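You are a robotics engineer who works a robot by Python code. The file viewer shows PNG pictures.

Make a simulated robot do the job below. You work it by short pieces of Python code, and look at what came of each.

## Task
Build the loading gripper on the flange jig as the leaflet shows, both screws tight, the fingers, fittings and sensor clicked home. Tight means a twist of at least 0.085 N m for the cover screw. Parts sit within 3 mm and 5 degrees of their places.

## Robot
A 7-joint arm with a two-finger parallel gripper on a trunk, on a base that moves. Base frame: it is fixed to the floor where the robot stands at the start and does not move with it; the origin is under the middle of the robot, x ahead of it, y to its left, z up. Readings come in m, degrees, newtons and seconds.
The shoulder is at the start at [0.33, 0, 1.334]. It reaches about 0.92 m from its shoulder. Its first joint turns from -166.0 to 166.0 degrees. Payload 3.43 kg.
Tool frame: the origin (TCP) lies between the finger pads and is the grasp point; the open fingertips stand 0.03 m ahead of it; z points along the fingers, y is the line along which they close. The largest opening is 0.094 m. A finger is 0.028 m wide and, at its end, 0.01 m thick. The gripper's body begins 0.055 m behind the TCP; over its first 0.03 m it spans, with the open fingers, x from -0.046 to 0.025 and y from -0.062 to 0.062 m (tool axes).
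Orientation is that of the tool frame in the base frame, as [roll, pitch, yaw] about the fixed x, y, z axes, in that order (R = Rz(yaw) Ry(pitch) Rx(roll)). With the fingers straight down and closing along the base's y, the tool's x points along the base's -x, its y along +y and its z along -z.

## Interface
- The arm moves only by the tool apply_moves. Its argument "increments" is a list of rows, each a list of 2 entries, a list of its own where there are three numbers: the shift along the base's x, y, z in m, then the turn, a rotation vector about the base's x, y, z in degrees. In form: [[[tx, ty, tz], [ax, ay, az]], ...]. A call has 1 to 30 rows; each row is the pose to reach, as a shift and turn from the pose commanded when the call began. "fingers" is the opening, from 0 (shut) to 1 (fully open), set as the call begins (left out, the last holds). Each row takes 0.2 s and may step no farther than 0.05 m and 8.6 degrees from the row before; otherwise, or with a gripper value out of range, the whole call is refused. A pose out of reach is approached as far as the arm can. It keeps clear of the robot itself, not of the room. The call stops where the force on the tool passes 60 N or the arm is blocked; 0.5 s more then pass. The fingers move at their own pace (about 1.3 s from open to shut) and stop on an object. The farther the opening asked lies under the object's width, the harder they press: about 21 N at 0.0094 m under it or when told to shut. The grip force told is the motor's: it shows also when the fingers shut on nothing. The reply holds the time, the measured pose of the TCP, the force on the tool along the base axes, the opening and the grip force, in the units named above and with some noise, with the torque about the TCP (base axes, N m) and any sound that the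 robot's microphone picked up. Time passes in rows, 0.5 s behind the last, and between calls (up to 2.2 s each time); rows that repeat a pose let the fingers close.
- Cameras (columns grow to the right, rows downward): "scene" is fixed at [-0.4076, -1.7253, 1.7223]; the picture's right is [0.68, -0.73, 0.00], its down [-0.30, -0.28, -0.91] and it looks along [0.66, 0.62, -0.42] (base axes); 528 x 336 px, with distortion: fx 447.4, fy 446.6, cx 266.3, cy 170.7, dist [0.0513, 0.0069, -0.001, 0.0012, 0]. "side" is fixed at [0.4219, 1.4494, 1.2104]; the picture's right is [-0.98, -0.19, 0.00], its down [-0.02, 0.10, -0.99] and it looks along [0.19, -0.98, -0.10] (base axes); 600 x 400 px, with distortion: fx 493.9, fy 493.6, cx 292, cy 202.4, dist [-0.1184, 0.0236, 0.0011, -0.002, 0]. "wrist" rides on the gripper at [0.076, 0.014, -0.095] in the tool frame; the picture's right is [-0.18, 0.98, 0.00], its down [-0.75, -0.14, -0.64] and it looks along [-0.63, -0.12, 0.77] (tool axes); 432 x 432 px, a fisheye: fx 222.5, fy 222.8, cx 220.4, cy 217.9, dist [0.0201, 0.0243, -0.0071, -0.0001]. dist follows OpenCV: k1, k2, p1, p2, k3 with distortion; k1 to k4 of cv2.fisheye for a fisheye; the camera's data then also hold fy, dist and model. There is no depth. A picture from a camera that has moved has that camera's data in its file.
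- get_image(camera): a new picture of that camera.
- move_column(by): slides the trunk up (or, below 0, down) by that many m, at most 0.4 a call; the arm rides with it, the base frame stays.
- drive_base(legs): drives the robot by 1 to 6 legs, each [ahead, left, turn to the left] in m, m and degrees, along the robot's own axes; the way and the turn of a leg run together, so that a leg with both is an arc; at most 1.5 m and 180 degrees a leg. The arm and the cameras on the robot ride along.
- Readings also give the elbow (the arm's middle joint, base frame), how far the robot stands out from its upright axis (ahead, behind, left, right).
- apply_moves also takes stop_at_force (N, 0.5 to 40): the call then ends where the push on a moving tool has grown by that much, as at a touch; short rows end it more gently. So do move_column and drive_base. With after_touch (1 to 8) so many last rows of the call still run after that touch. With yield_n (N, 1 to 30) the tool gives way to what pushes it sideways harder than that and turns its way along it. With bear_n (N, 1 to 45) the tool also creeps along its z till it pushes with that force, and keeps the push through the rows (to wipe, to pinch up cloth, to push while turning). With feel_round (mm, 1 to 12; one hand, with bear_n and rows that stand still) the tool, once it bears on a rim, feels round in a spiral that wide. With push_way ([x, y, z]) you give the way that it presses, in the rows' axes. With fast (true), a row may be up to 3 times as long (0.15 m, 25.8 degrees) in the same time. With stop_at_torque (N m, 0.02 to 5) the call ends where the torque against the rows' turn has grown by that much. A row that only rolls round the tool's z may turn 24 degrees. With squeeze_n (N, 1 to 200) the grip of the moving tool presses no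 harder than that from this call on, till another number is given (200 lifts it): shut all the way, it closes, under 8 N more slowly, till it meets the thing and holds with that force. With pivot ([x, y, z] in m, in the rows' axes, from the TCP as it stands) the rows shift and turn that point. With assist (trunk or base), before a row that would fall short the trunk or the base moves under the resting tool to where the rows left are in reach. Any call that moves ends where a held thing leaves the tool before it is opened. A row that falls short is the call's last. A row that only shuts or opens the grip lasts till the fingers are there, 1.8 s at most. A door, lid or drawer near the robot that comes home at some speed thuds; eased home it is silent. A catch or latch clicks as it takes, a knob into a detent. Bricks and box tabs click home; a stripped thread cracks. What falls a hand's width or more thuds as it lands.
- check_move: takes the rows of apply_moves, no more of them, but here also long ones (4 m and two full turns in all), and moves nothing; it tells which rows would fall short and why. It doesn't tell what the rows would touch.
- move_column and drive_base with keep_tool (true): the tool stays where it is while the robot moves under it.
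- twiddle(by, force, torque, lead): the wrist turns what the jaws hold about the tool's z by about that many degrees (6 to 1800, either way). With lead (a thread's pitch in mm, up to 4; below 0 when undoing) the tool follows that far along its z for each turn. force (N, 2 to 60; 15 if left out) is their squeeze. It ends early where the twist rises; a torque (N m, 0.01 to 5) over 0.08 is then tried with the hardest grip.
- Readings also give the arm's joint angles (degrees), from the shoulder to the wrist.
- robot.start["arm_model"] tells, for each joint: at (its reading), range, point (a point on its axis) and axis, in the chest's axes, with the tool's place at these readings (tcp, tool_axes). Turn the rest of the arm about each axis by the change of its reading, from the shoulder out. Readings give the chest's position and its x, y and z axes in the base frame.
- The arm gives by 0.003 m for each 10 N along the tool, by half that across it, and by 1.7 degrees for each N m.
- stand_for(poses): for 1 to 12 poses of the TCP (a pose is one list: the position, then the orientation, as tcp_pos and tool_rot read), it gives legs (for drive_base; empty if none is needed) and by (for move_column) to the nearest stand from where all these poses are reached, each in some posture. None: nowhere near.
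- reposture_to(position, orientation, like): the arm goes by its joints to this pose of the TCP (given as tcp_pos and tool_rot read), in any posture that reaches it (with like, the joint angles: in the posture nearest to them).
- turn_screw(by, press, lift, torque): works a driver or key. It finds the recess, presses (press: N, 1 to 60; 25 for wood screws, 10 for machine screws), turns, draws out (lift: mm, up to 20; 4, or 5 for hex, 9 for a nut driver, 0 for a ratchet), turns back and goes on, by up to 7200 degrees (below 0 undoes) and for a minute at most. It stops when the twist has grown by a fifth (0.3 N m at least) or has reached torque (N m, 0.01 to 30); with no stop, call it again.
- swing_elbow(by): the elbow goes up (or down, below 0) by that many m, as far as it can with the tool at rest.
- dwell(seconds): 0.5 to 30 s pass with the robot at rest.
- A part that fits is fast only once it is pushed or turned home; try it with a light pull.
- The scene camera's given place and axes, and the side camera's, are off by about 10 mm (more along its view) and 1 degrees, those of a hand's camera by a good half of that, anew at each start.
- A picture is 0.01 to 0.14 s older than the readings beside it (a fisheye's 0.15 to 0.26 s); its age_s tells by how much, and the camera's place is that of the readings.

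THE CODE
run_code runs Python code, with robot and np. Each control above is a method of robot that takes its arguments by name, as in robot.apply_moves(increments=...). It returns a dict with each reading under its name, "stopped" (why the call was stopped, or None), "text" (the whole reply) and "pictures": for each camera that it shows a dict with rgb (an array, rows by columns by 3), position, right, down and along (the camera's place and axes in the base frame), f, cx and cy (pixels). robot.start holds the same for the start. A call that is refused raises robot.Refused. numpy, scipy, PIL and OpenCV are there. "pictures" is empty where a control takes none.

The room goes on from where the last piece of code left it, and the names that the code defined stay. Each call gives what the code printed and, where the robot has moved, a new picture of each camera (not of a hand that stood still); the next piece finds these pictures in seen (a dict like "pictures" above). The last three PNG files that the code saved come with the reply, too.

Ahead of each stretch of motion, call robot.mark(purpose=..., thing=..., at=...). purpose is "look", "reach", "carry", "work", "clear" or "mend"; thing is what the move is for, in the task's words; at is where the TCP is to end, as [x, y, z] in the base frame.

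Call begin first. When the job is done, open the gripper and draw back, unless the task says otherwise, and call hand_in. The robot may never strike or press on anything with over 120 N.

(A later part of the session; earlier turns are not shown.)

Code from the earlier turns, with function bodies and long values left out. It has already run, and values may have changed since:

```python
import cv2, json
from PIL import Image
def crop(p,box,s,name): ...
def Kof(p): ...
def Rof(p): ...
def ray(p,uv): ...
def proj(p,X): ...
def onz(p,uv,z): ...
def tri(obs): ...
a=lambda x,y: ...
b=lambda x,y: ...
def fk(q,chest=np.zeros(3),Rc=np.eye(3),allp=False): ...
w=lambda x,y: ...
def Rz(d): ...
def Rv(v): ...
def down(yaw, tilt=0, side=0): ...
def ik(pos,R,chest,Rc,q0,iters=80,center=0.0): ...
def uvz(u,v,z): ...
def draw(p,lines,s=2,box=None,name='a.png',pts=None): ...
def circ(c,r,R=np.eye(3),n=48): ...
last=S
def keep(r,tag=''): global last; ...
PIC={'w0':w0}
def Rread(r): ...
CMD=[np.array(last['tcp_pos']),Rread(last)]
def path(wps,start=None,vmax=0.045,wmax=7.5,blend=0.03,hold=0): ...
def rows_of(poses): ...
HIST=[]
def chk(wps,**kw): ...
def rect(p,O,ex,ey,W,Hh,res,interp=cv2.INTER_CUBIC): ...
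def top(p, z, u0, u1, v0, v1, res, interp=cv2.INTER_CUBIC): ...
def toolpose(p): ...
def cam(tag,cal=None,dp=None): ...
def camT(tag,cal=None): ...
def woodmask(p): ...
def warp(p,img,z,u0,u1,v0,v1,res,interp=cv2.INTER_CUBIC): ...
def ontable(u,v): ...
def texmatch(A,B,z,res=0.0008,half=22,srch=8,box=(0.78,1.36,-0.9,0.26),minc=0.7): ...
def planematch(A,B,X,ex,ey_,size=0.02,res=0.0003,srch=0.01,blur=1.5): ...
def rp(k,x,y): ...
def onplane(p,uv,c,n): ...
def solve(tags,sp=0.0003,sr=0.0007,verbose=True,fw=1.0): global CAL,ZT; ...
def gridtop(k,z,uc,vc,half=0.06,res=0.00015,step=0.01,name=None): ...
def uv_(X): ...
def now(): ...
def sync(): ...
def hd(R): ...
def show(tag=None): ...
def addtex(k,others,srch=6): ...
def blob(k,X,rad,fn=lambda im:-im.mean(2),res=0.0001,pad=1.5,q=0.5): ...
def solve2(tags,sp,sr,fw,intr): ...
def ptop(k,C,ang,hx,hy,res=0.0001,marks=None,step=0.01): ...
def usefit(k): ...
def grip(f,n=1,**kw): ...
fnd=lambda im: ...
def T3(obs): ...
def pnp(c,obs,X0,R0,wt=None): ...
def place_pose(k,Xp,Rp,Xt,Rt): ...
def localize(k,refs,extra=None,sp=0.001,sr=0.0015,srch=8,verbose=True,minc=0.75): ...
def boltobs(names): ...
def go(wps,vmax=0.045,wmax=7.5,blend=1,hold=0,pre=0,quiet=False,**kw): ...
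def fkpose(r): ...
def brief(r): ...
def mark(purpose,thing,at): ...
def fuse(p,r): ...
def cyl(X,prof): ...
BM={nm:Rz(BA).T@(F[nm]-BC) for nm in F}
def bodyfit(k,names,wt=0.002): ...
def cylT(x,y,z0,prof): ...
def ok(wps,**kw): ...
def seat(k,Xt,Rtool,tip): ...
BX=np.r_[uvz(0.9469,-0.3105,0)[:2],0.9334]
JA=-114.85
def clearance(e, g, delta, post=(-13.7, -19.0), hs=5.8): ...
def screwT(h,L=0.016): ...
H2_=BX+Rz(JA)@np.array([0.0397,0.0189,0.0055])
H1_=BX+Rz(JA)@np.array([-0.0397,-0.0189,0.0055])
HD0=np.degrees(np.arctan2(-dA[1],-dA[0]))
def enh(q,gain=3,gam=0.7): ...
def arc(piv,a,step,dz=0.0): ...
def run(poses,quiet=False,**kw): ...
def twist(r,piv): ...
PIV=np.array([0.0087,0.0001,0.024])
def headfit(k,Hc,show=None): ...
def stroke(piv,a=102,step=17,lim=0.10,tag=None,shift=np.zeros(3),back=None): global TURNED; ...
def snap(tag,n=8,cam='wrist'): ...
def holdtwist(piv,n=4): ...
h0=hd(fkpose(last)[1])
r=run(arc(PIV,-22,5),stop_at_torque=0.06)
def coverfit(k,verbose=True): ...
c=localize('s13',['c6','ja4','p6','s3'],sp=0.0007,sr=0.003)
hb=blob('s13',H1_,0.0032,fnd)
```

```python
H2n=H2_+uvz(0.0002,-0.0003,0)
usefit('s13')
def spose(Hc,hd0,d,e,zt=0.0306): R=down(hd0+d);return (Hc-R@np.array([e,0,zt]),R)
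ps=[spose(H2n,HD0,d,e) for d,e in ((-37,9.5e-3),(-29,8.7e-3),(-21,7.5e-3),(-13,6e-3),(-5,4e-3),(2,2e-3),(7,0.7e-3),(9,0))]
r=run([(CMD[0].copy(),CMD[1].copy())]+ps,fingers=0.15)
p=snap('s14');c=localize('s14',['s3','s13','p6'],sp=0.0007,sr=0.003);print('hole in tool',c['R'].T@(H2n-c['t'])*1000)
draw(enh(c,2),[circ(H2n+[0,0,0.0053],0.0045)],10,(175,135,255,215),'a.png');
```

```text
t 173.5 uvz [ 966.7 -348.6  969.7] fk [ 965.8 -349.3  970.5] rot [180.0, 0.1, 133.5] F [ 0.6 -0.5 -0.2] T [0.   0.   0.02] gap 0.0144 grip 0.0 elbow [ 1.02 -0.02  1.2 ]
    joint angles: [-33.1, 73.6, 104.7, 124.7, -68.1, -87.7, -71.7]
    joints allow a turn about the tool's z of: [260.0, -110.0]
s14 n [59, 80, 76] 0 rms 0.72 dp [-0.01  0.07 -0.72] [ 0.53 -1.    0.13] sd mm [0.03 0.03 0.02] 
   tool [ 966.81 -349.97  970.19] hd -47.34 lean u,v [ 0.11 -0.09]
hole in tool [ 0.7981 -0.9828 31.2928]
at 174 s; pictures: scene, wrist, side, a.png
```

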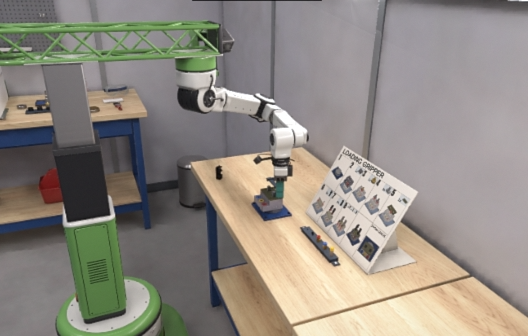

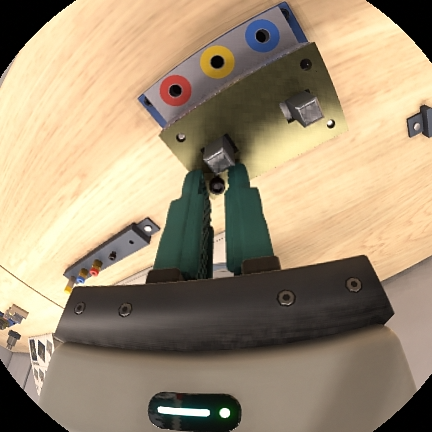

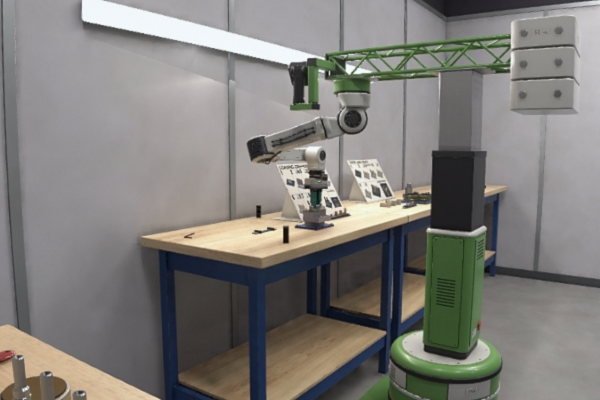

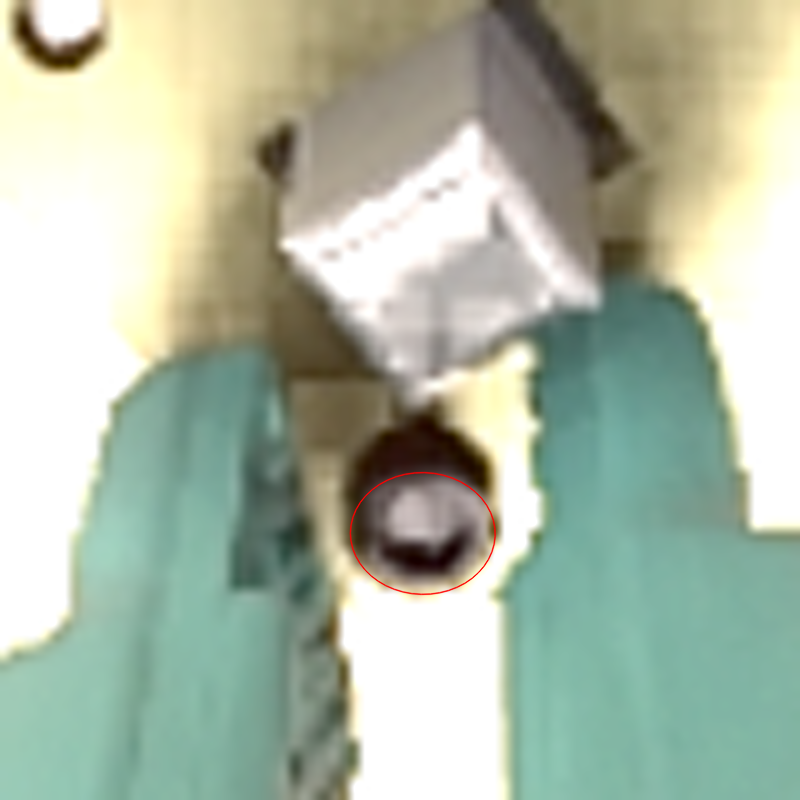

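```python
usefit('s14')
T=CMD[0]+CMD[1]@np.array([0.0002,-0.0008,0.0005])
r=run([(T,CMD[1].copy())]*4,fingers=0.0)
PV=np.array([0.0008,0,0.027])
h0=hd(fkpose(last)[1])
r=run(arc(PV,-21,3.5),stop_at_torque=0.10);print('turned',h0-hd(fkpose(r)[1]),'twist',twist(r,PV))
```

```text
t 174.7 uvz [ 966.2 -351.1  969.2] fk [ 966.1 -349.9  970.3] rot [180.0, 0.4, 133.4] F [ 2.2 -1.5  1. ] T [-0.08 -0.11  0.06] gap 0.0089 grip 20.8 elbow [ 1.02 -0.02  1.2 ]
    mean force: [1.31, -2.42, 1.2]
    joint angles: [-33.0, 73.6, 104.7, 124.8, -67.8, -87.7, -72.0]
    joints allow a turn about the tool's z of: [260.0, -110.0]
t 177.1 uvz [ 966.3 -351.   969.1] fk [ 965.9 -349.6  970. ] rot [-179.9, 0.2, 112.6] F [-0.9  0.9  0.9] T [-0.02  0.02  0.02] gap 0.0091 grip 21.3 elbow [ 1.02 -0.03  1.22]
    joint angles: [-31.9, 76.7, 106.7, 124.5, -69.4, -84.1, -52.4]
    joints allow a turn about the tool's z of: [230.0, -140.0]
turned 20.83904633474821 twist 0.02012428732530158
at 177 s; pictures: scene, wrist, side
```

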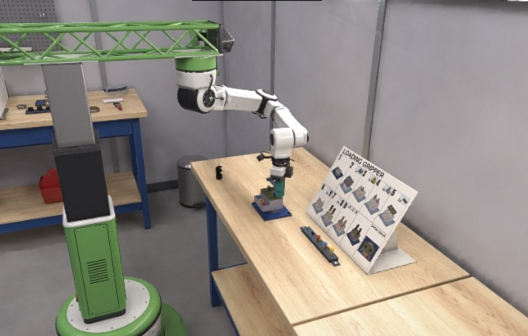

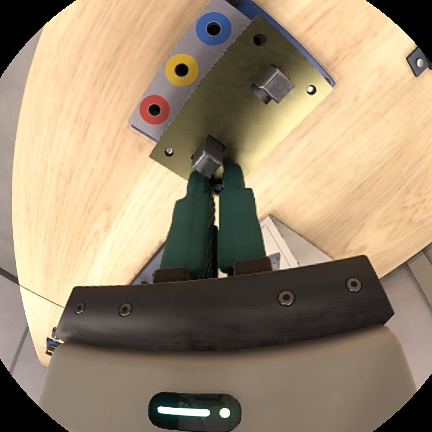

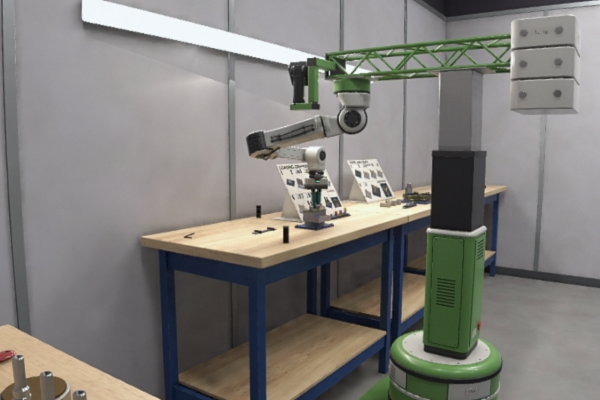

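```python
def bodypose2(k):
    """level body pose (x,y,angle) from the three port rings"""
    c=cam(k);R0=Rz(JA);P_=[];Q_=[]
    for nm in ('pr','py','pb'):
        X0=BX+R0@BM[nm]
        X=blob(k,X0,0.0102,lambda im:im.max(2)-im.min(2),pad=1.25,q=0.5)[1];P_.append(X[:2]);Q_.append(BM[nm][:2])
    P_=np.array(P_);Q_=np.array(Q_);a_=P_-P_.mean(0);b_=Q_-Q_.mean(0)
    an=np.degrees(np.arctan2((b_[:,0]*a_[:,1]-b_[:,1]*a_[:,0]).sum(),(a_*b_).sum()))
    return np.r_[P_.mean(0)-Rz(an)[:2,:2]@Q_.mean(0),BX[2]],an
def headedges(k,Hc):
    c=cam(k);d=(Hc-c['position']);tn=np.hypot(*d[:2])/-d[2];d[2]=0;d/=np.linalg.norm(d);n=np.cross([0,0,1],d)
    s=np.arange(-0.009,0.014,0.0001);prof=[]
    for o in (-0.001,-0.0005,0,0.0005,0.001):
        uv=proj(c,Hc+s[:,None]*d+n*o).astype(np.float32);prof.append(cv2.remap(c['rgb'].astype(np.float32),uv[None,:,0],uv[None,:,1],cv2.INTER_LINEAR)[0,:,1])
    g=np.mean(prof,0)
    i0=np.where((s<0)&(g>(g[s<-0.0065].mean()+g[(s>-0.004)&(s<0)].min())/2))[0];near=s[i0[i0<np.argmin(np.where((s>-0.004)&(s<0),g,999))][-1]]
    return near,tn,s,g
import matplotlib;matplotlib.use('Agg');import matplotlib.pyplot as plt
ser=[('s6',102),('s7',204)]+[('s8_%d'%i,307+102.3*i) for i in range(1,6)]+[('s9_%d'%i,921+102*i) for i in range(5)]+[('s10_0',1431),('s11',1534)]
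plt.figure(figsize=(14,8))
for k,tn_ in ser:
    localize(k,['s3'],sp=0.001,sr=0.01,verbose=False);X,an=bodypose2(k);Hc=X+Rz(an)@np.array([0.0397,0.0189,0.0055])
    near,tn,s_,g_=headedges(k,Hc);plt.plot(s_*1000,g_,label=k)
    print(k,round(tn_),'body',np.round(uv_(X)[:2]*1000,2),round(an,2),'near edge',round(near*1000,2),'-> gap under head mm',round((near+0.0044)/tn*1000,2))
plt.legend();plt.grid();plt.savefig('a.png')
```

```text
Traceback (most recent call last):
  File "code73", line 19, in <module>
    import matplotlib;matplotlib.use('Agg');import matplotlib.pyplot as plt
    ^^^^^^^^^^^^^^^^^
ModuleNotFoundError: No module named 'matplotlib'
at 177 s; pictures: none, as the robot has not moved
```

```python
ser=[('s6',102),('s7',204)]+[('s8_%d'%i,307+102.3*i) for i in range(1,6)]+[('s9_%d'%i,921+102*i) for i in range(5)]+[('s10_0',1431),('s11',1534)]
tiles=[]
for k,tn_ in ser:
    localize(k,['s3'],sp=0.001,sr=0.01,verbose=False);X,an=bodypose2(k);Hc=X+Rz(an)@np.array([0.0397,0.0189,0.0055])
    near,tn,s_,g_=headedges(k,Hc)
    print(k,round(tn_),'body',np.round(uv_(X)[:2]*1000,2),round(an,2),'near edge',round(near*1000,2),'-> gap under head mm',round((near+0.0044)/tn*1000,2))
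    d=Hc-cam(k)['position'];tiles.append(ptop(enh(cam(k),2.5),Hc,np.degrees(np.arctan2(d[1],d[0]))-90,0.006,0.012,0.00005,marks=[(0,0,0.0044)],step=0.005))
Image.fromarray(np.vstack([np.hstack(tiles[:7]),np.hstack(tiles[7:14])])).save('a.png')
```

```text
s6 102 body [ 946.64 -310.51] -114.37 near edge -3.3 -> gap under head mm 2.04
s7 204 body [ 946.46 -310.56] -114.83 near edge -2.9 -> gap under head mm 2.79
s8_1 409 body [ 946.48 -310.53] -114.89 near edge -3.1 -> gap under head mm 2.41
s8_2 512 body [ 946.45 -310.38] -114.79 near edge -3.4 -> gap under head mm 1.87
s8_3 614 body [ 946.5  -310.56] -114.91 near edge -3.6 -> gap under head mm 1.48
s8_4 716 body [ 946.57 -310.44] -114.9 near edge -3.3 -> gap under head mm 2.04
s8_5 818 body [ 946.53 -310.51] -114.94 near edge -3.7 -> gap under head mm 1.29
s9_0 921 body [ 946.48 -310.04] -114.78 near edge -4.0 -> gap under head mm 0.73
s9_1 1023 body [ 946.64 -310.4 ] -115.08 near edge -3.8 -> gap under head mm 1.12
s9_2 1125 body [ 946.6  -310.49] -115.11 near edge -4.1 -> gap under head mm 0.55
s9_3 1227 body [ 946.51 -310.02] -114.94 near edge -4.1 -> gap under head mm 0.56
s9_4 1329 body [ 946.62 -310.33] -115.07 near edge -4.5 -> gap under head mm -0.18
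s10_0 1431 body [ 946.61 -310.39] -115.03 near edge -4.6 -> gap under head mm -0.37
s11 1534 body [ 946.7  -310.14] -115.13 near edge -4.4 -> gap under head mm -0.0
at 177 s; pictures: a.png
```

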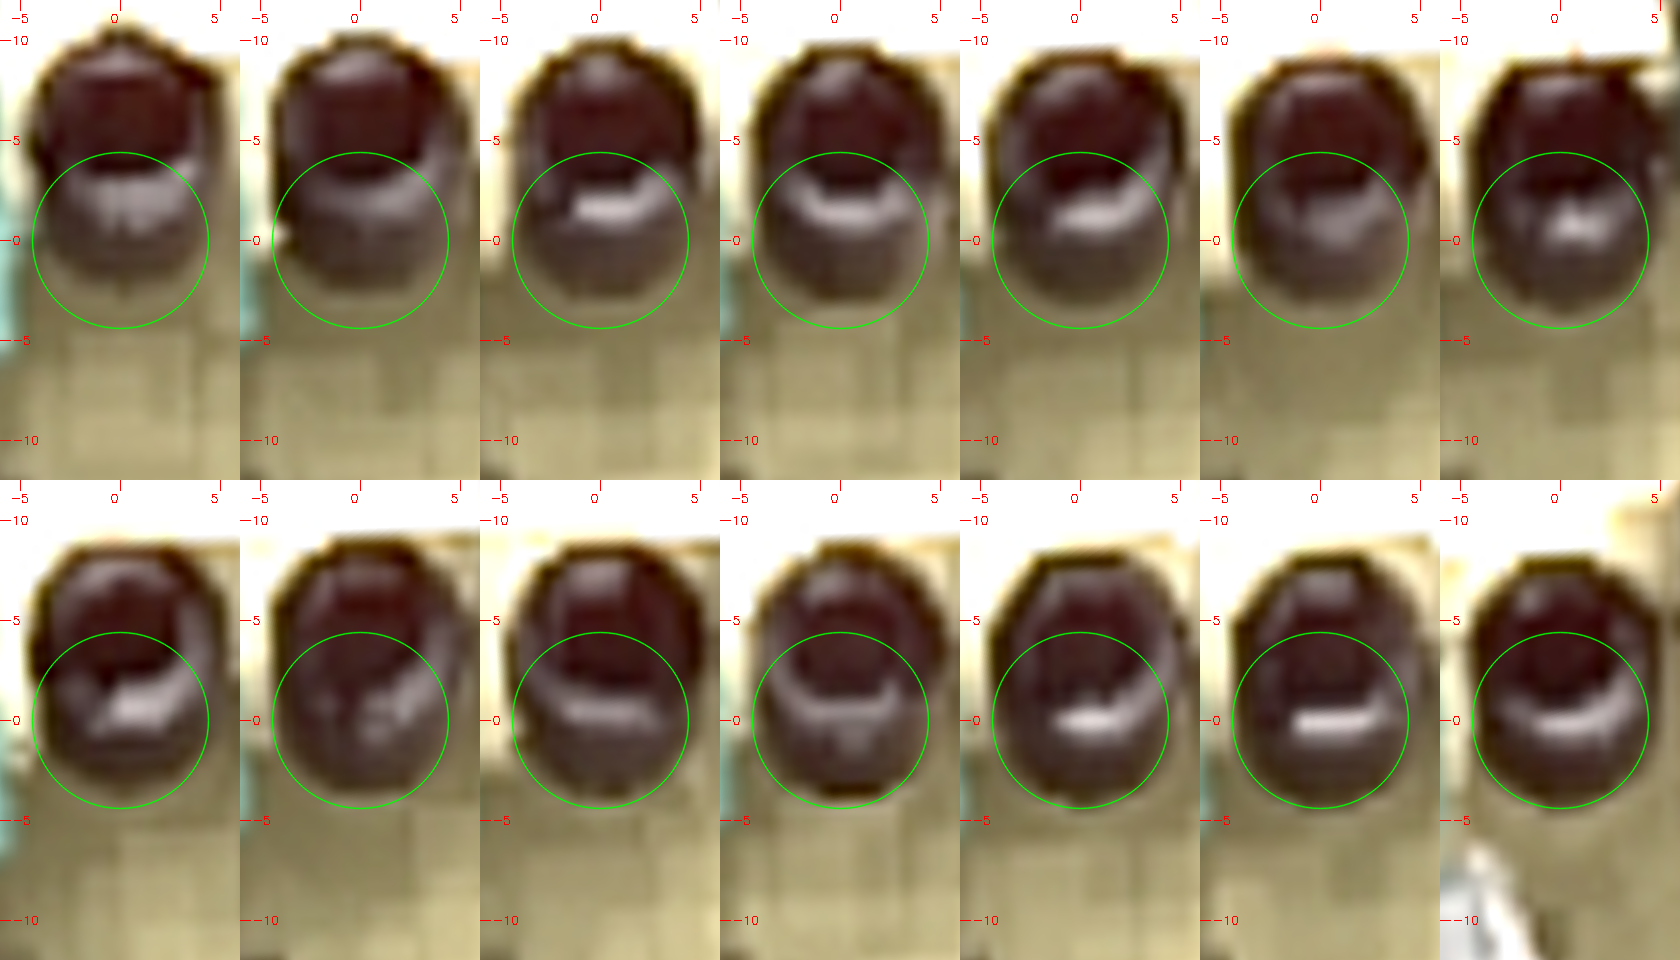

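```python
p=snap('s15');c=localize('s15',['s14','s13','s3'],sp=0.0007,sr=0.003);print('hole in tool',c['R'].T@(H2n-c['t'])*1000)
usefit('s15');TURNED=1622
PIV=np.array([0.0084,0.0,0.027])
ps=[spose(H2n,HD0,d,e,0.0307) for d,e in ((-6,2.5e-3),(4,6e-3),(18,8.4e-3),(33,8.4e-3),(45,8.4e-3))]
r=run([(CMD[0].copy(),CMD[1].copy())]+ps,fingers=0.15,fast=True,quiet=True)
snap('s16_0')
def turn(piv,a=102,step=15,lim=0.10):
    global TURNED
    h0=hd(fkpose(last)[1])
    r=run([(CMD[0].copy(),CMD[1].copy())]+arc(piv,-a,step),quiet=True,fingers=0.0,fast=True,stop_at_torque=lim)
    d=(h0-hd(fkpose(r)[1])+30)%360-30;TURNED+=d
    print('t',r['time_s'],'turned',round(d),'sum',round(TURNED),'F',np.round(uv_(r['force']),1),'Tz',r['ft_torque'][2],'twist',round(twist(r,piv),3),'gap',r['finger_gap'],r['stopped']);return r
r=turn(PIV);tags=['s16_0']
for i in range(1,4):
    if r['stopped']: break
    tags.append('s16_%d'%i);r=stroke(PIV,tag=tags[-1],step=15,lim=0.10)
def strips(tags,ref,m,name='a.png'):
    tiles=[]
    for k in tags:
        localize(k,ref,sp=0.001,sr=0.01,verbose=False);X,an=bodypose2(k);Hc=X+Rz(an)@np.array([m*0.0397,m*0.0189,0.0055]);c=cam(k)
        print(k,np.round(uv_(X)[:2]*1000,2),round(an,2),'hole in tool',np.round(c['R'].T@(Hc-c['t'])*1000,1))
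        d=Hc-c['position'];tiles.append(ptop(enh(c,2.5),Hc,np.degrees(np.arctan2(d[1],d[0]))-90,0.006,0.012,0.00005,marks=[(0,0,0.0044)],step=0.005))
    Image.fromarray(np.hstack(tiles)).save(name)
strips(['s10_0']+tags,['s3'],1)
```

```text
s15 n [150, 108, 40] 0 rms 0.76 dp [0.03 0.1  1.63] [-0.6  -0.13  0.09] sd mm [0.03 0.02 0.01] 
   tool [ 965.89 -350.6   969.39] hd -65.75 lean u,v [ 0.01 -0.19]
hole in tool [ 0.1652 -0.0243 30.4911]
t 182.6 turned 102 sum 1724 F [3.  2.3 1.1] Tz 0.02 twist 0.045 gap 0.0086 None
t 189.5 open F [0.6 0.5 0.3] | turned 102 sum 1826 F [ 1.1 -0.9 -0.8] Tz 0.05 twist 0.059 gap 0.009 z 969.1 None []
t 195.7 open F [ 0.4 -0.5  0.8] | turned 102 sum 1929 F [ 3.3  0.7 -0.2] Tz 0.03 twist 0.058 gap 0.0089 z 968.6 None []
t 201.8 open F [-0.4 -1.   0.2] | turned 102 sum 2031 F [2.1 1.7 0.6] Tz 0.02 twist 0.037 gap 0.0088 z 969.8 None []
s10_0 [ 946.61 -310.39] -115.03 hole in tool [ 9.3  0.5 30.7]
s16_0 [ 946.63 -310.22] -115.05 hole in tool [ 7.9 -0.1 30.7]
s16_1 [ 946.64 -310.11] -115.06 hole in tool [ 8.3 -0.3 30.9]
s16_2 [ 946.63 -310.1 ] -115.06 hole in tool [ 8.3  0.1 30.5]
s16_3 [ 946.6  -309.98] -115.05 hole in tool [ 8.2  0.1 30.9]
at 202 s; pictures: scene, wrist, side, a.png
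```

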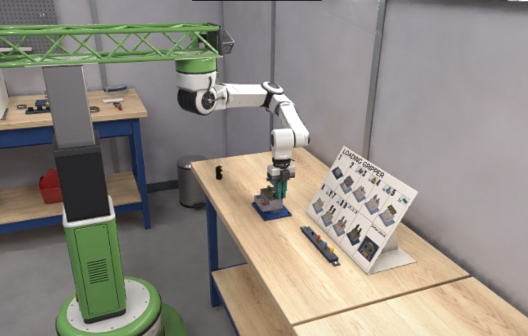

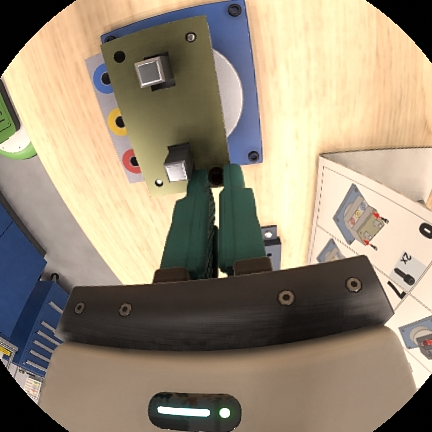

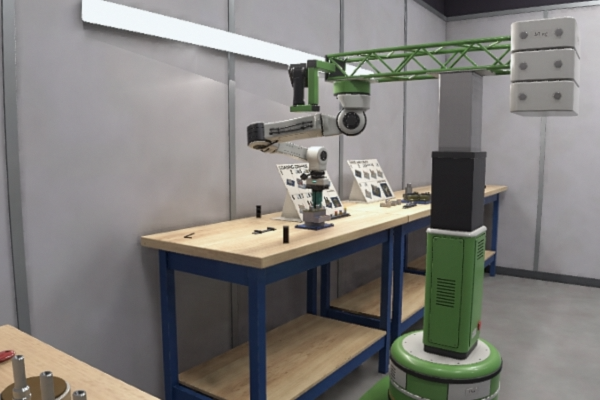

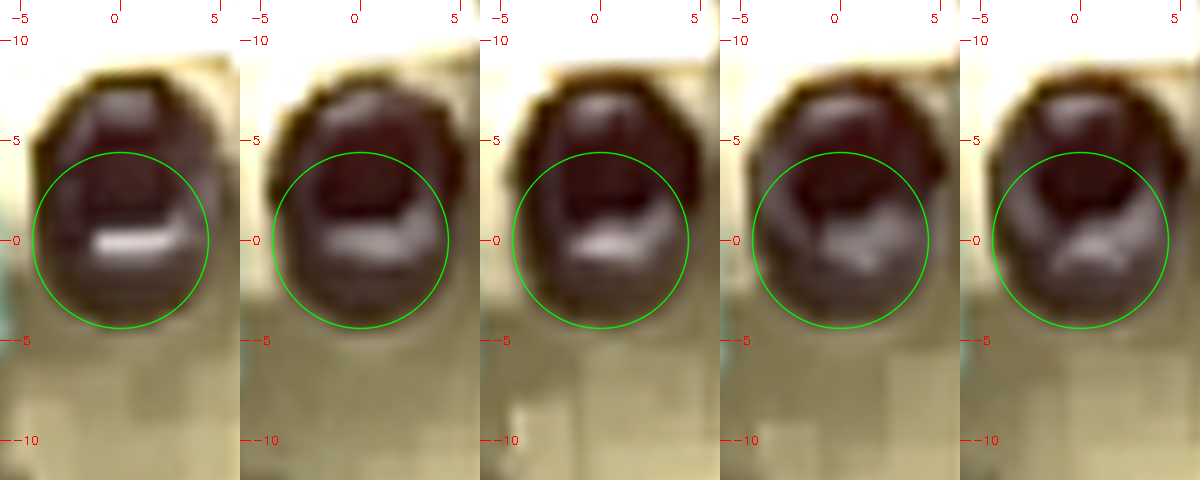

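```python
known=('time_s','tcp_pos','tool_rot','force:','ft_torque','finger_gap','grip_force','elbow','trunk travel','robot x','stands out','chest','joint','mean force')
for h in HIST:
    ex=[l for l in h[2]['text'].split('\n') if not l.startswith(known)]
    if ex: print(h[2]['time_s'],ex)
print(sorted({k for h in HIST for k in h[2]}))
tiles=[]
for k in ['s9_2','s9_3','s9_4','s10_0','s16_0','s16_1','s16_2','s16_3']:
    X,an=bodypose2(k);Hc=X+Rz(an)@np.array([0.0397,0.0189,0.0055+0.0057]);c=cam(k)
    g=ptop(c,Hc,-114.5,0.006,0.006,0.00003,step=0.005).astype(float).mean(2);m=np.hypot(*np.mgrid[-200:200,-200:200])<125
    g=g[:400,:400];lo,hi=g[m].min(),np.percentile(g[m],97);tiles.append((np.clip((g-lo)/(hi-lo),0,1)**0.7*255).astype(np.uint8))
Image.fromarray(np.vstack([np.hstack(tiles[:4]),np.hstack(tiles[4:])])).save('a.png')
```

```text
19.2 ["stopped in row 8: the force on the tool changed by as much as was asked; the commanded pose now lies on the row's line, as far along as the tool got"]
32.4 ["stopped in row 5: the force on the tool changed by as much as was asked; the commanded pose now lies on the row's line, as far along as the tool got"]
37.5 ["out of reach, approached as far as the arm can: row 5 (row 5: the arm would meet the robot's body; short by 0.024 m and 2.0 degrees)"]
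61.0 ["stopped in row 10: the force on the tool changed by as much as was asked; the commanded pose now lies on the row's line, as far along as the tool got"]
85.6 ["stopped in row 10: the force on the tool changed by as much as was asked; the commanded pose now lies on the row's line, as far along as the tool got"]
170.9 ['stopped in row 3: the torque grew by the amount asked; the commanded pose is now the measured one']
['chest axes', 'chest position', 'elbow', 'finger_gap', 'force', 'ft_torque', 'grip_force', 'joint angles', "joints allow a turn about the tool's z of", 'mean force', 'out of reach, approached as far as the arm can', 'robot x, y, heading', 'stands out', 'stopped', 'stopped in row 10', 'stopped in row 3', 'stopped in row 5', 'stopped in row 8', 'tcp_pos', 'text', 'time_s', 'tool_rot', 'trunk travel left (down, up)']
at 202 s; pictures: a.png
```

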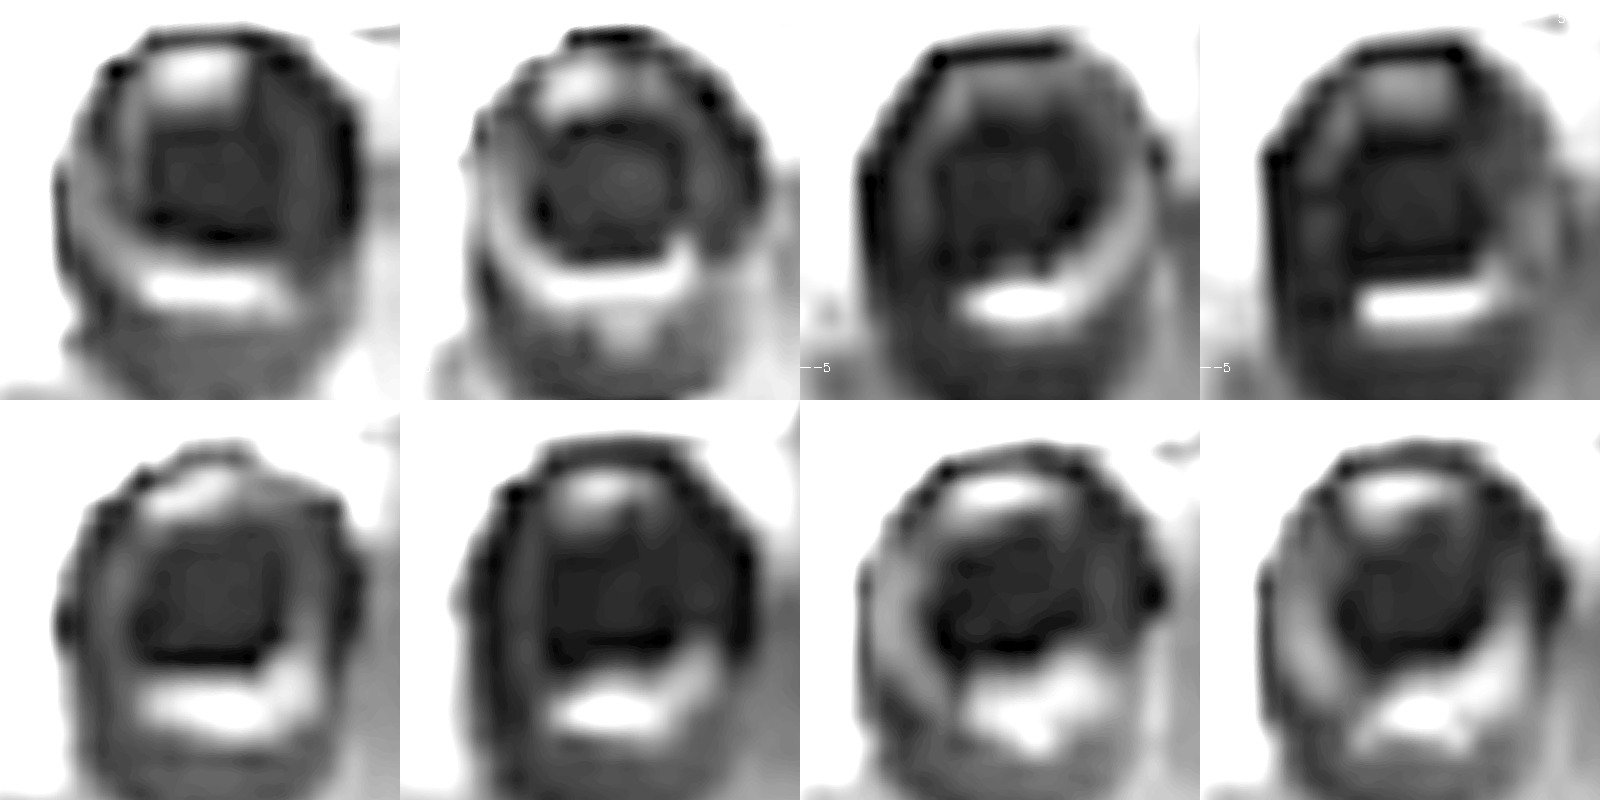

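```python
p=snap('s17');c=localize('s17',['s13','s5','c6'],sp=0.001,sr=0.01)
X,an=bodypose2('s16_3');H2n=H2_+uvz(0.0,-0.0001,0);print('hole in tool',c['R'].T@(H2n-c['t'])*1000,uv_(X+Rz(an)@np.array([0.0397,0.0189,0.0055]))*1000,uv_(H2n)*1000)
usefit('s17');CMD[1]=down(hd(fkpose(last)[1]))
ps=[spose(H2n,HD0,d,e,0.0304) for d,e in ((-48,8.4e-3),(-36,8.4e-3),(-22,7.5e-3),(-10,5e-3),(0,2.5e-3),(7,0.7e-3),(10,0))]
r=run([(CMD[0].copy(),CMD[1].copy())]+ps,fingers=0.15,fast=True)
p=snap('s18');c=localize('s18',['s14','s15'],sp=0.001,sr=0.01);print('hole in tool',c['R'].T@(H2n-c['t'])*1000)
draw(enh(c,2),[circ(H2n+[0,0,0.0057],0.0044)],10,(175,135,255,215),'a.png');
```

```text
s17 n [72, 79, 46] 0 rms 0.4 dp [0.03 0.29 1.52] [ 0.07 -1.03 -0.64] sd mm [0.03 0.03 0.01] 
   tool [ 965.93 -359.23  968.87] hd -112.96 lean u,v [0.21 0.05]
hole in tool [ 8.8031 -0.2508 29.976 ] [ 965.1201 -349.8617  938.9   ] [ 965.5571 -350.4147  938.9   ]
t 204.0 uvz [ 966.1 -349.3  969.2] fk [ 964.5 -350.   970.8] rot [179.7, 0.0, 134.3] F [-0.5  0.8 -0.1] T [ 0.   -0.01  0.02] gap 0.0137 grip 0.1 elbow [ 1.02 -0.03  1.2 ]
    joint angles: [-32.6, 74.3, 104.6, 124.8, -68.9, -87.7, -73.3]
    joints allow a turn about the tool's z of: [260.0, -110.0]
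s18 n [208, 143] 0 rms 0.51 dp [-0.1   0.06 -1.28] [ 0.5  -0.4   0.74] sd mm [0.02 0.02 0.01] 
   tool [ 965.53 -350.14  970.45] hd -46.87 lean u,v [-0.04  0.14]
hole in tool [-0.1799 -0.309  31.5534]
at 204 s; pictures: scene, wrist, side, a.png
```

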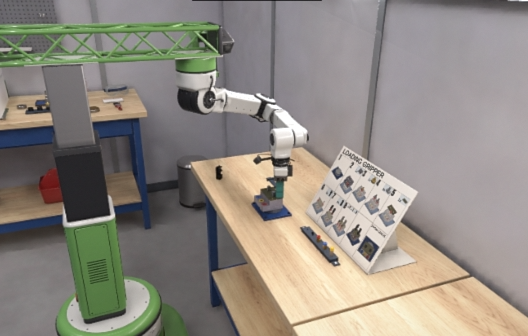

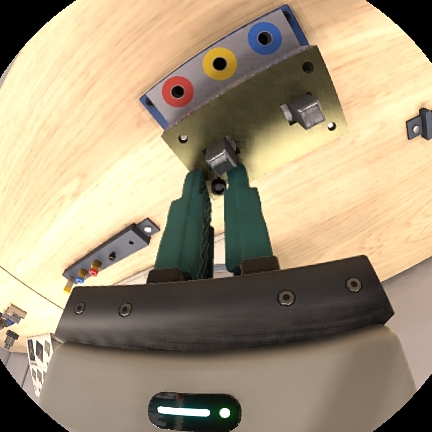

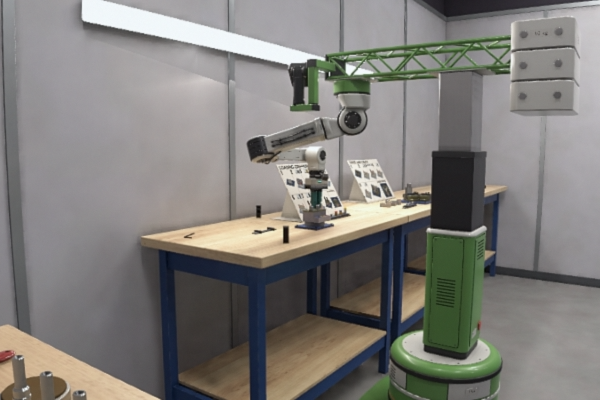

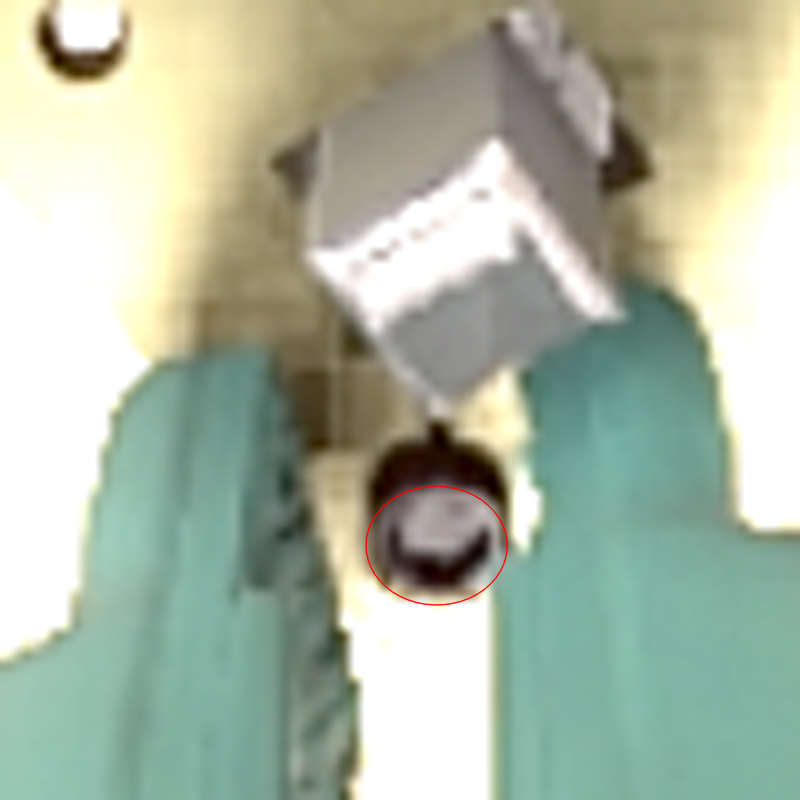

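```python
r=run([(CMD[0]-[0,0,0.0013],CMD[1].copy())],quiet=True)
h0=hd(fkpose(last)[1])
r=robot.twiddle(by=20,force=60,torque=0.1,lead=0.8);keep(r);brief(r);print(r['text']);print('heading',h0,hd(fkpose(r)[1]))
```

```text
t 209.2 uvz [ 966.  -350.6  968.8] fk [ 966.4 -350.4  969.4] rot [179.6, -0.2, 114.4] F [-0.5  0.2 -0.6] T [-0.02 -0.01  0.01] gap 0.0157 grip 0.2 elbow [ 1.01 -0.02  1.18]
    mean force: [0.44, 0.52, 0.3]
    joint angles: [-33.9, 70.2, 102.7, 124.6, -66.6, -91.7, -51.3]
    fingers rolled: 20.0
    strokes: 1
time_s: 209.2
tcp_pos: [0.7336, -0.7196, 0.9688]
tool_rot: [179.6, -0.2, 114.4]
force: [-0.4, 0.4, -0.6]
mean force: [0.44, 0.52, 0.3]
ft_torque: [-0.02, 0.0, 0.01]
finger_gap: 0.0157
grip_force: 0.2
joint angles: [-33.9, 70.2, 102.7, 124.6, -66.6, -91.7, -51.3]
elbow: [0.9092, -0.4399, 1.1822]
trunk travel left (down, up): [-0.509, 0.101]
robot x, y, heading: [0.2589, -0.3283, -24.1]
stands out: [0.732, 0.45, 0.311, 0.333]
chest position: [0.5617, -0.4632, 1.3152]
chest axes: [[0.9122, -0.4098, -0.0002], [0.4098, 0.9122, 0.0], [0.0002, -0.0001, 1.0]]
fingers rolled: 20.0
strokes: 1
heading -45.58921109377159 -65.54978930755307
at 209 s; pictures: scene, wrist, side
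```

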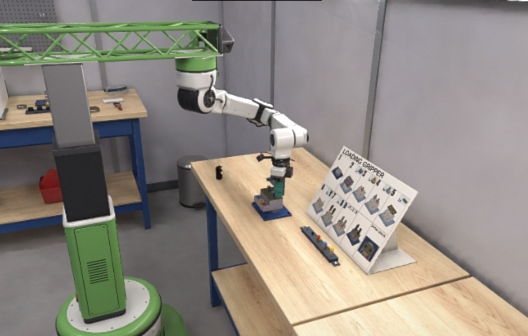

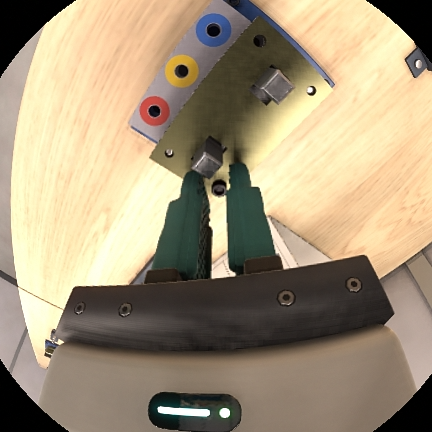

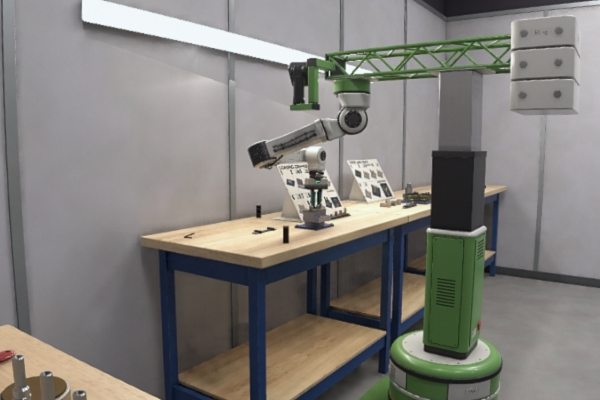

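```python
CMD[0],CMD[1]=fkpose(last)
p=snap('s19',24);c=localize('s19',['s14','s15','s18'],sp=0.001,sr=0.01);print('hole in tool',c['R'].T@(H2n-c['t'])*1000)
tiles=[]
for k in ['s14','s18','s19']:
    tiles.append(ptop(enh(cam(k),1.6,0.8),H2n+[0,0,0.0053],-114.5,0.007,0.007,0.000028,step=0.005))
Image.fromarray(np.hstack(tiles)).save('a.png')
# noise of the wrist torque in free air
fr=[h[2] for h in HIST if h[2]['grip_force']<1]
print('free Tz',np.mean([r_['ft_torque'][2] for r_ in fr]),np.std([r_['ft_torque'][2] for r_ in fr]),len(fr))
```

```text
s19 n [150, 246, 150] 0 rms 0.45 dp [-0.03  0.1  -0.04] [-0.29  0.   -0.08] sd mm [0.01 0.01 0.01] 
   tool [ 965.7  -350.52  968.96] hd -65.6 lean u,v [-0.02  0.33]
hole in tool [ 0.0519 -0.1427 30.0615]
free Tz 0.0021428571428571425 0.020181995074076996 42
at 209 s; pictures: a.png
```

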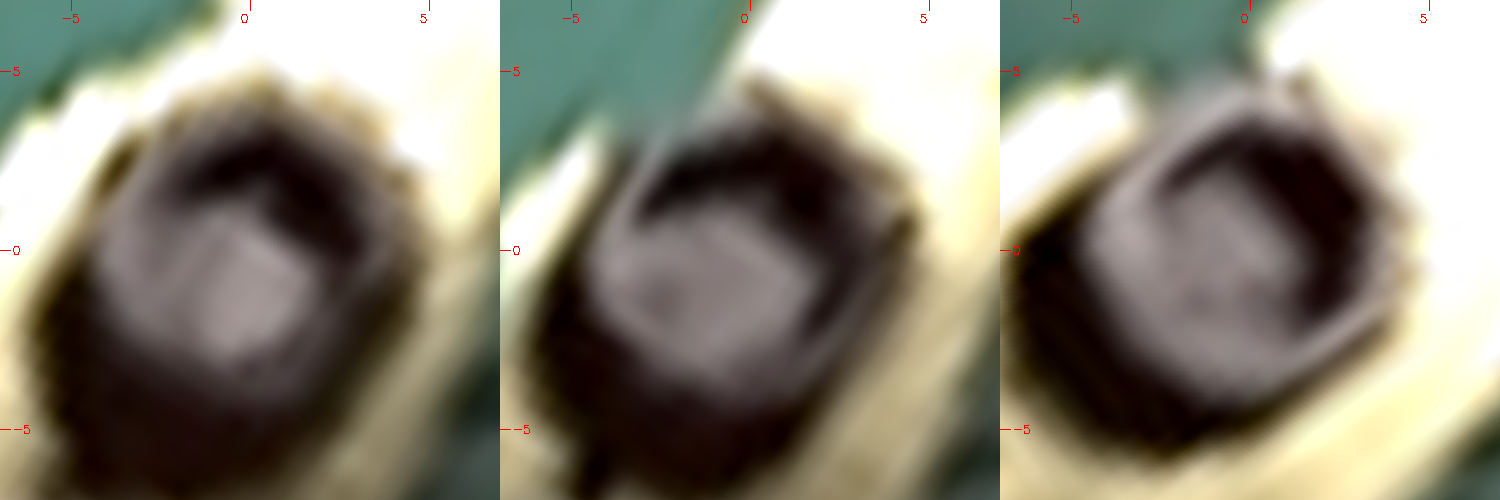

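```python
def roll(a,step,**kw):
    h0=hd(fkpose(last)[1]);n=int(np.ceil(abs(a)/step))
    ps=[(CMD[0].copy(),Rz(a*(i+1)/n)@CMD[1]) for i in range(n)]
    pre=[(CMD[0].copy(),CMD[1].copy())] if 'fingers' in kw and kw['fingers']==0 else []
    p0=CMD[0].copy()
    r=run(pre+ps,quiet=True,**kw)
    print(kw,'t',r['time_s'],'turned',round(hd(fkpose(r)[1])-h0,1),'delta',round(hd(fkpose(r)[1])-HD0,1),'Tz',r['ft_torque'][2],'F',np.round(uv_(r['force']),1),'gap',r['finger_gap'],r['grip_force'],r['stopped']);return r
CMD[1]=down(hd(CMD[1]))
r=roll(21,7,stop_at_torque=0.03)
if not r['stopped']:
    r=roll(-22,6,fingers=0,stop_at_torque=0.07)
```

```text
{'stop_at_torque': 0.03} t 210.3 turned 20.7 delta 10.9 Tz -0.02 F [-0.4 -0.4  0.5] gap 0.0157 0.1 None
{'fingers': 0, 'stop_at_torque': 0.07} t 212.0 turned -3.0 delta 7.9 Tz -0.02 F [-0.1 -0.7  1.3] gap 0.0087 20.3 stopped in row 3: the torque grew by the amount asked; the commanded pose is now the measured one
at 212 s; pictures: scene, wrist, side
```

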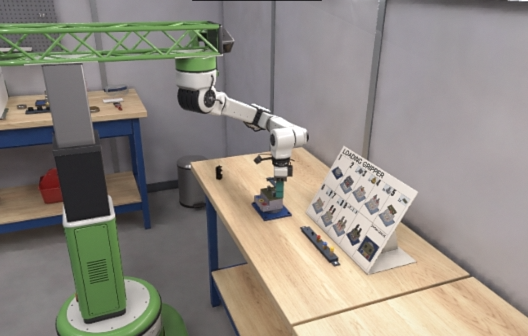

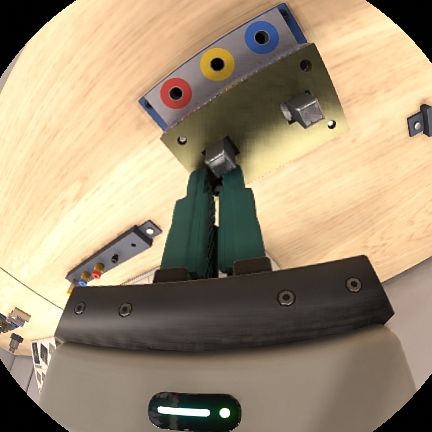

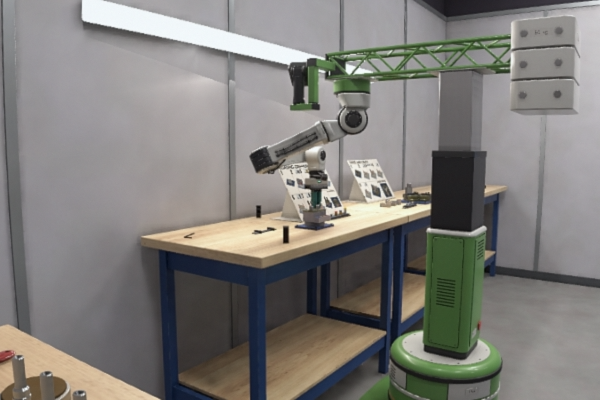

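```python
r=roll(-18,6,stop_at_torque=0.09)
if r['stopped']:
    r=roll(-min(15,hd(fkpose(r)[1])-HD0+11),5,stop_at_torque=0.11)
```

```text
{'stop_at_torque': 0.09} t 212.9 turned -8.5 delta -0.6 Tz -0.02 F [-0.4 -1.1  0.7] gap 0.0088 21.1 stopped in row 3: the torque grew by the amount asked; the commanded pose is now the measured one
{'stop_at_torque': 0.11} t 214.2 turned -10.6 delta -11.2 Tz 0.03 F [-0.   0.1 -0.8] gap 0.0089 20.9 None
at 214 s; pictures: scene, wrist, side
```

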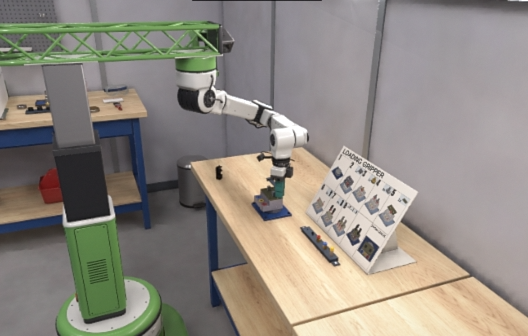

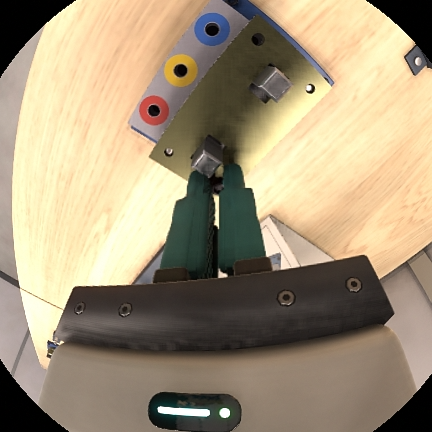

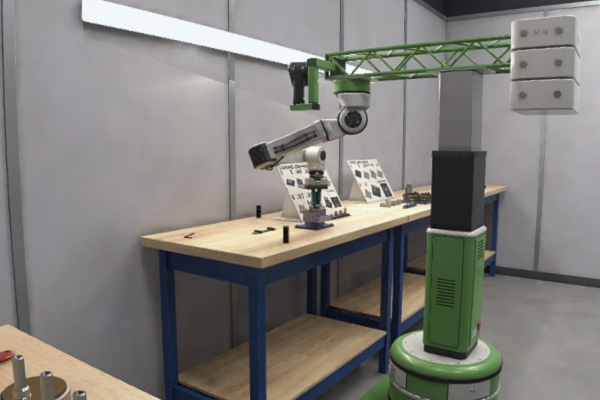

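```python
p=snap('s20');c=localize('s20',['s14','s15','s18'],sp=0.001,sr=0.01);print('hole in tool',c['R'].T@(H2n-c['t'])*1000)
usefit('s20');CMD[1]=down(hd(fkpose(last)[1]))
ps=[spose(H2n,HD0,d,e,zt) for d,e,zt in ((-11,0.5e-3,0.033),(-4,2e-3,0.037),(4,3e-3,0.039),(12,3e-3,0.039),(19,3e-3,0.039))]
r=run([(CMD[0].copy(),CMD[1].copy())]+ps,fingers=0.14)
p=snap('s21');c=localize('s21',['s14','s18','s3'],sp=0.001,sr=0.01);print('hole in tool',c['R'].T@(H2n-c['t'])*1000)
print([(d,round(clearance(3,0,d),1)) for d in (25,19,0,-20,-25,-30)])
draw(enh(c,2),[circ(H2n+[0,0,0.0053],0.0044)],10,(175,135,255,215),'a.png');
```

```text
s20 n [149, 254, 149] 0 rms 0.51 dp [0.06 0.03 0.62] [-0.25 -0.25  0.07] sd mm [0.01 0.01 0.01] 
   tool [ 966.09 -351.04  969.36] hd -66.2 lean u,v [-0.14  0.41]
hole in tool [ 0.6128 -0.0028 30.4602]
t 216.1 uvz [ 968.9 -350.6  978.7] fk [ 968.3 -350.1  979.3] rot [179.9, -0.4, 143.4] F [-0.3 -0.7 -0.3] T [0. 0. 0.] gap 0.013 grip 0.0 elbow [ 0.99 -0.02  1.15]
    joint angles: [-35.7, 64.4, 97.9, 124.7, -64.9, -98.5, -76.7]
    joints allow a turn about the tool's z of: [260.0, -100.0]
s21 n [145, 149, 72] 0 rms 0.49 dp [-0.09  0.09 -0.48] [-0.28  0.42 -0.08] sd mm [0.02 0.03 0.01] 
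   tool [ 968.41 -350.46  978.17] hd -36.95 lean u,v [-0.42  0.03]
hole in tool [ 2.5073 -0.5251 39.2946]
[(25, np.float64(2.9)), (19, np.float64(3.5)), (0, np.float64(4.4)), (-20, np.float64(3.5)), (-25, np.float64(2.9)), (-30, np.float64(2.3))]
at 216 s; pictures: scene, wrist, side, a.png
```

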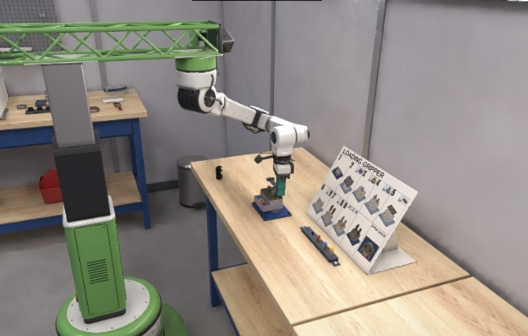

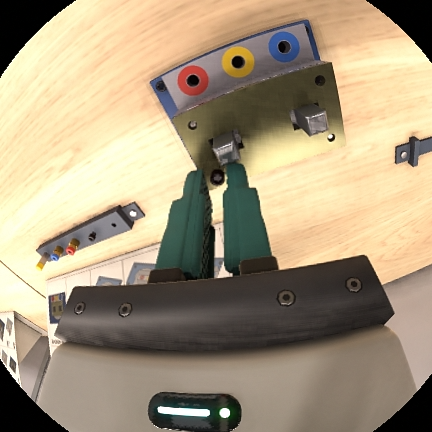

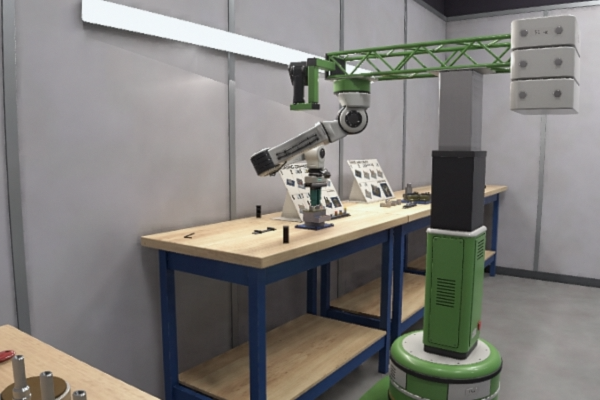

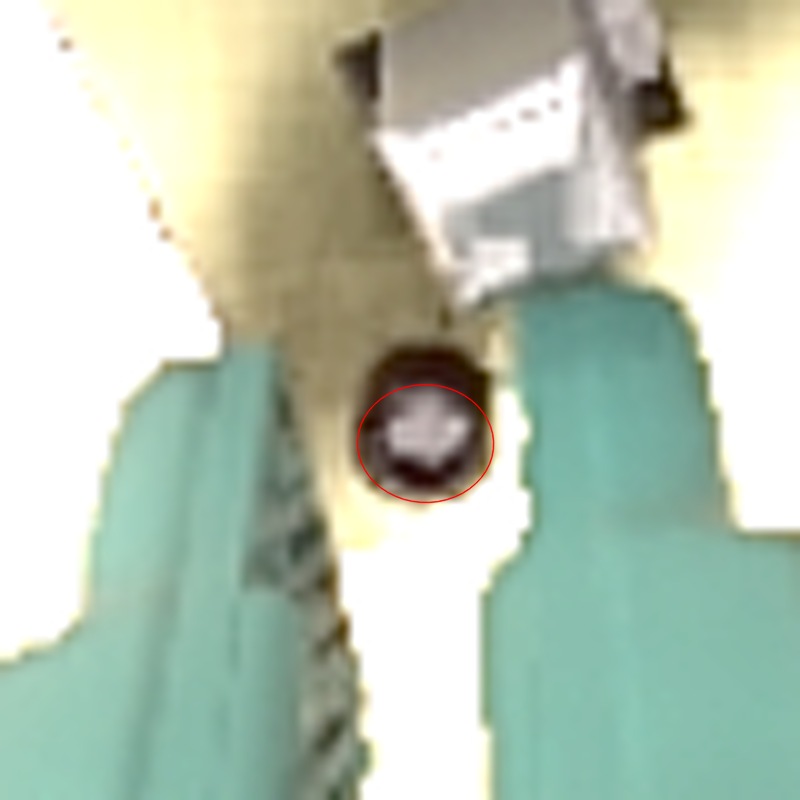

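```python
usefit('s21');Rp=down(HD0+19)
T=H2n-Rp@np.array([0.003,0,0.0352])+CMD[1]@np.array([0.0002,-0.0002,0])
r=run([(CMD[0].copy(),CMD[1].copy()),((CMD[0]+T)/2,Rp),(T,Rp)],fingers=0.0)
Tc=T.copy()
r=run([(CMD[0].copy(),CMD[1].copy())]*8,bear_n=32)
p=snap('s22');c=localize('s22',['s21'],sp=0.002,sr=0.01);print('hole in tool',c['R'].T@(H2n-c['t'])*1000)
crop(enh(p,1.5),(160,120,280,230),8,'a.png')
```

```text
t 217.5 uvz [ 968.6 -350.8  973.1] fk [ 968.  -350.7  975.6] rot [180.0, 0.2, 143.5] F [-0.2  0.  -0.6] T [-0.04  0.   -0.02] gap 0.0001 grip 16.3 elbow [ 0.99 -0.02  1.15]
    joint angles: [-35.9, 64.1, 98.4, 124.8, -64.0, -98.1, -76.7]
    joints allow a turn about the tool's z of: [260.0, -100.0]
t 219.3 uvz [ 968.4 -350.7  972.7] fk [ 968.1 -351.1  975.2] rot [-179.9, 0.2, 143.5] F [ 0.2  1.6 31. ] T [0.06 0.09 0.01] gap 0.0001 grip 17.0 elbow [ 0.99 -0.02  1.15]
    mean force: [0.86, 0.47, 27.28]
    joint angles: [-36.0, 63.9, 98.4, 124.7, -63.8, -98.0, -76.4]
    joints allow a turn about the tool's z of: [260.0, -110.0]
s22 n [188] 0 rms 0.69 dp [-0.04  0.09  0.01] [ 0.53 -0.15  0.27] sd mm [0.02 0.03 0.02] 
   tool [ 968.7  -351.24  974.11] hd -36.47 lean u,v [ 0.01 -0.27]
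hole in tool [ 3.2852  0.3226 35.2052]
at 219 s; pictures: scene, wrist, side, a.png
```

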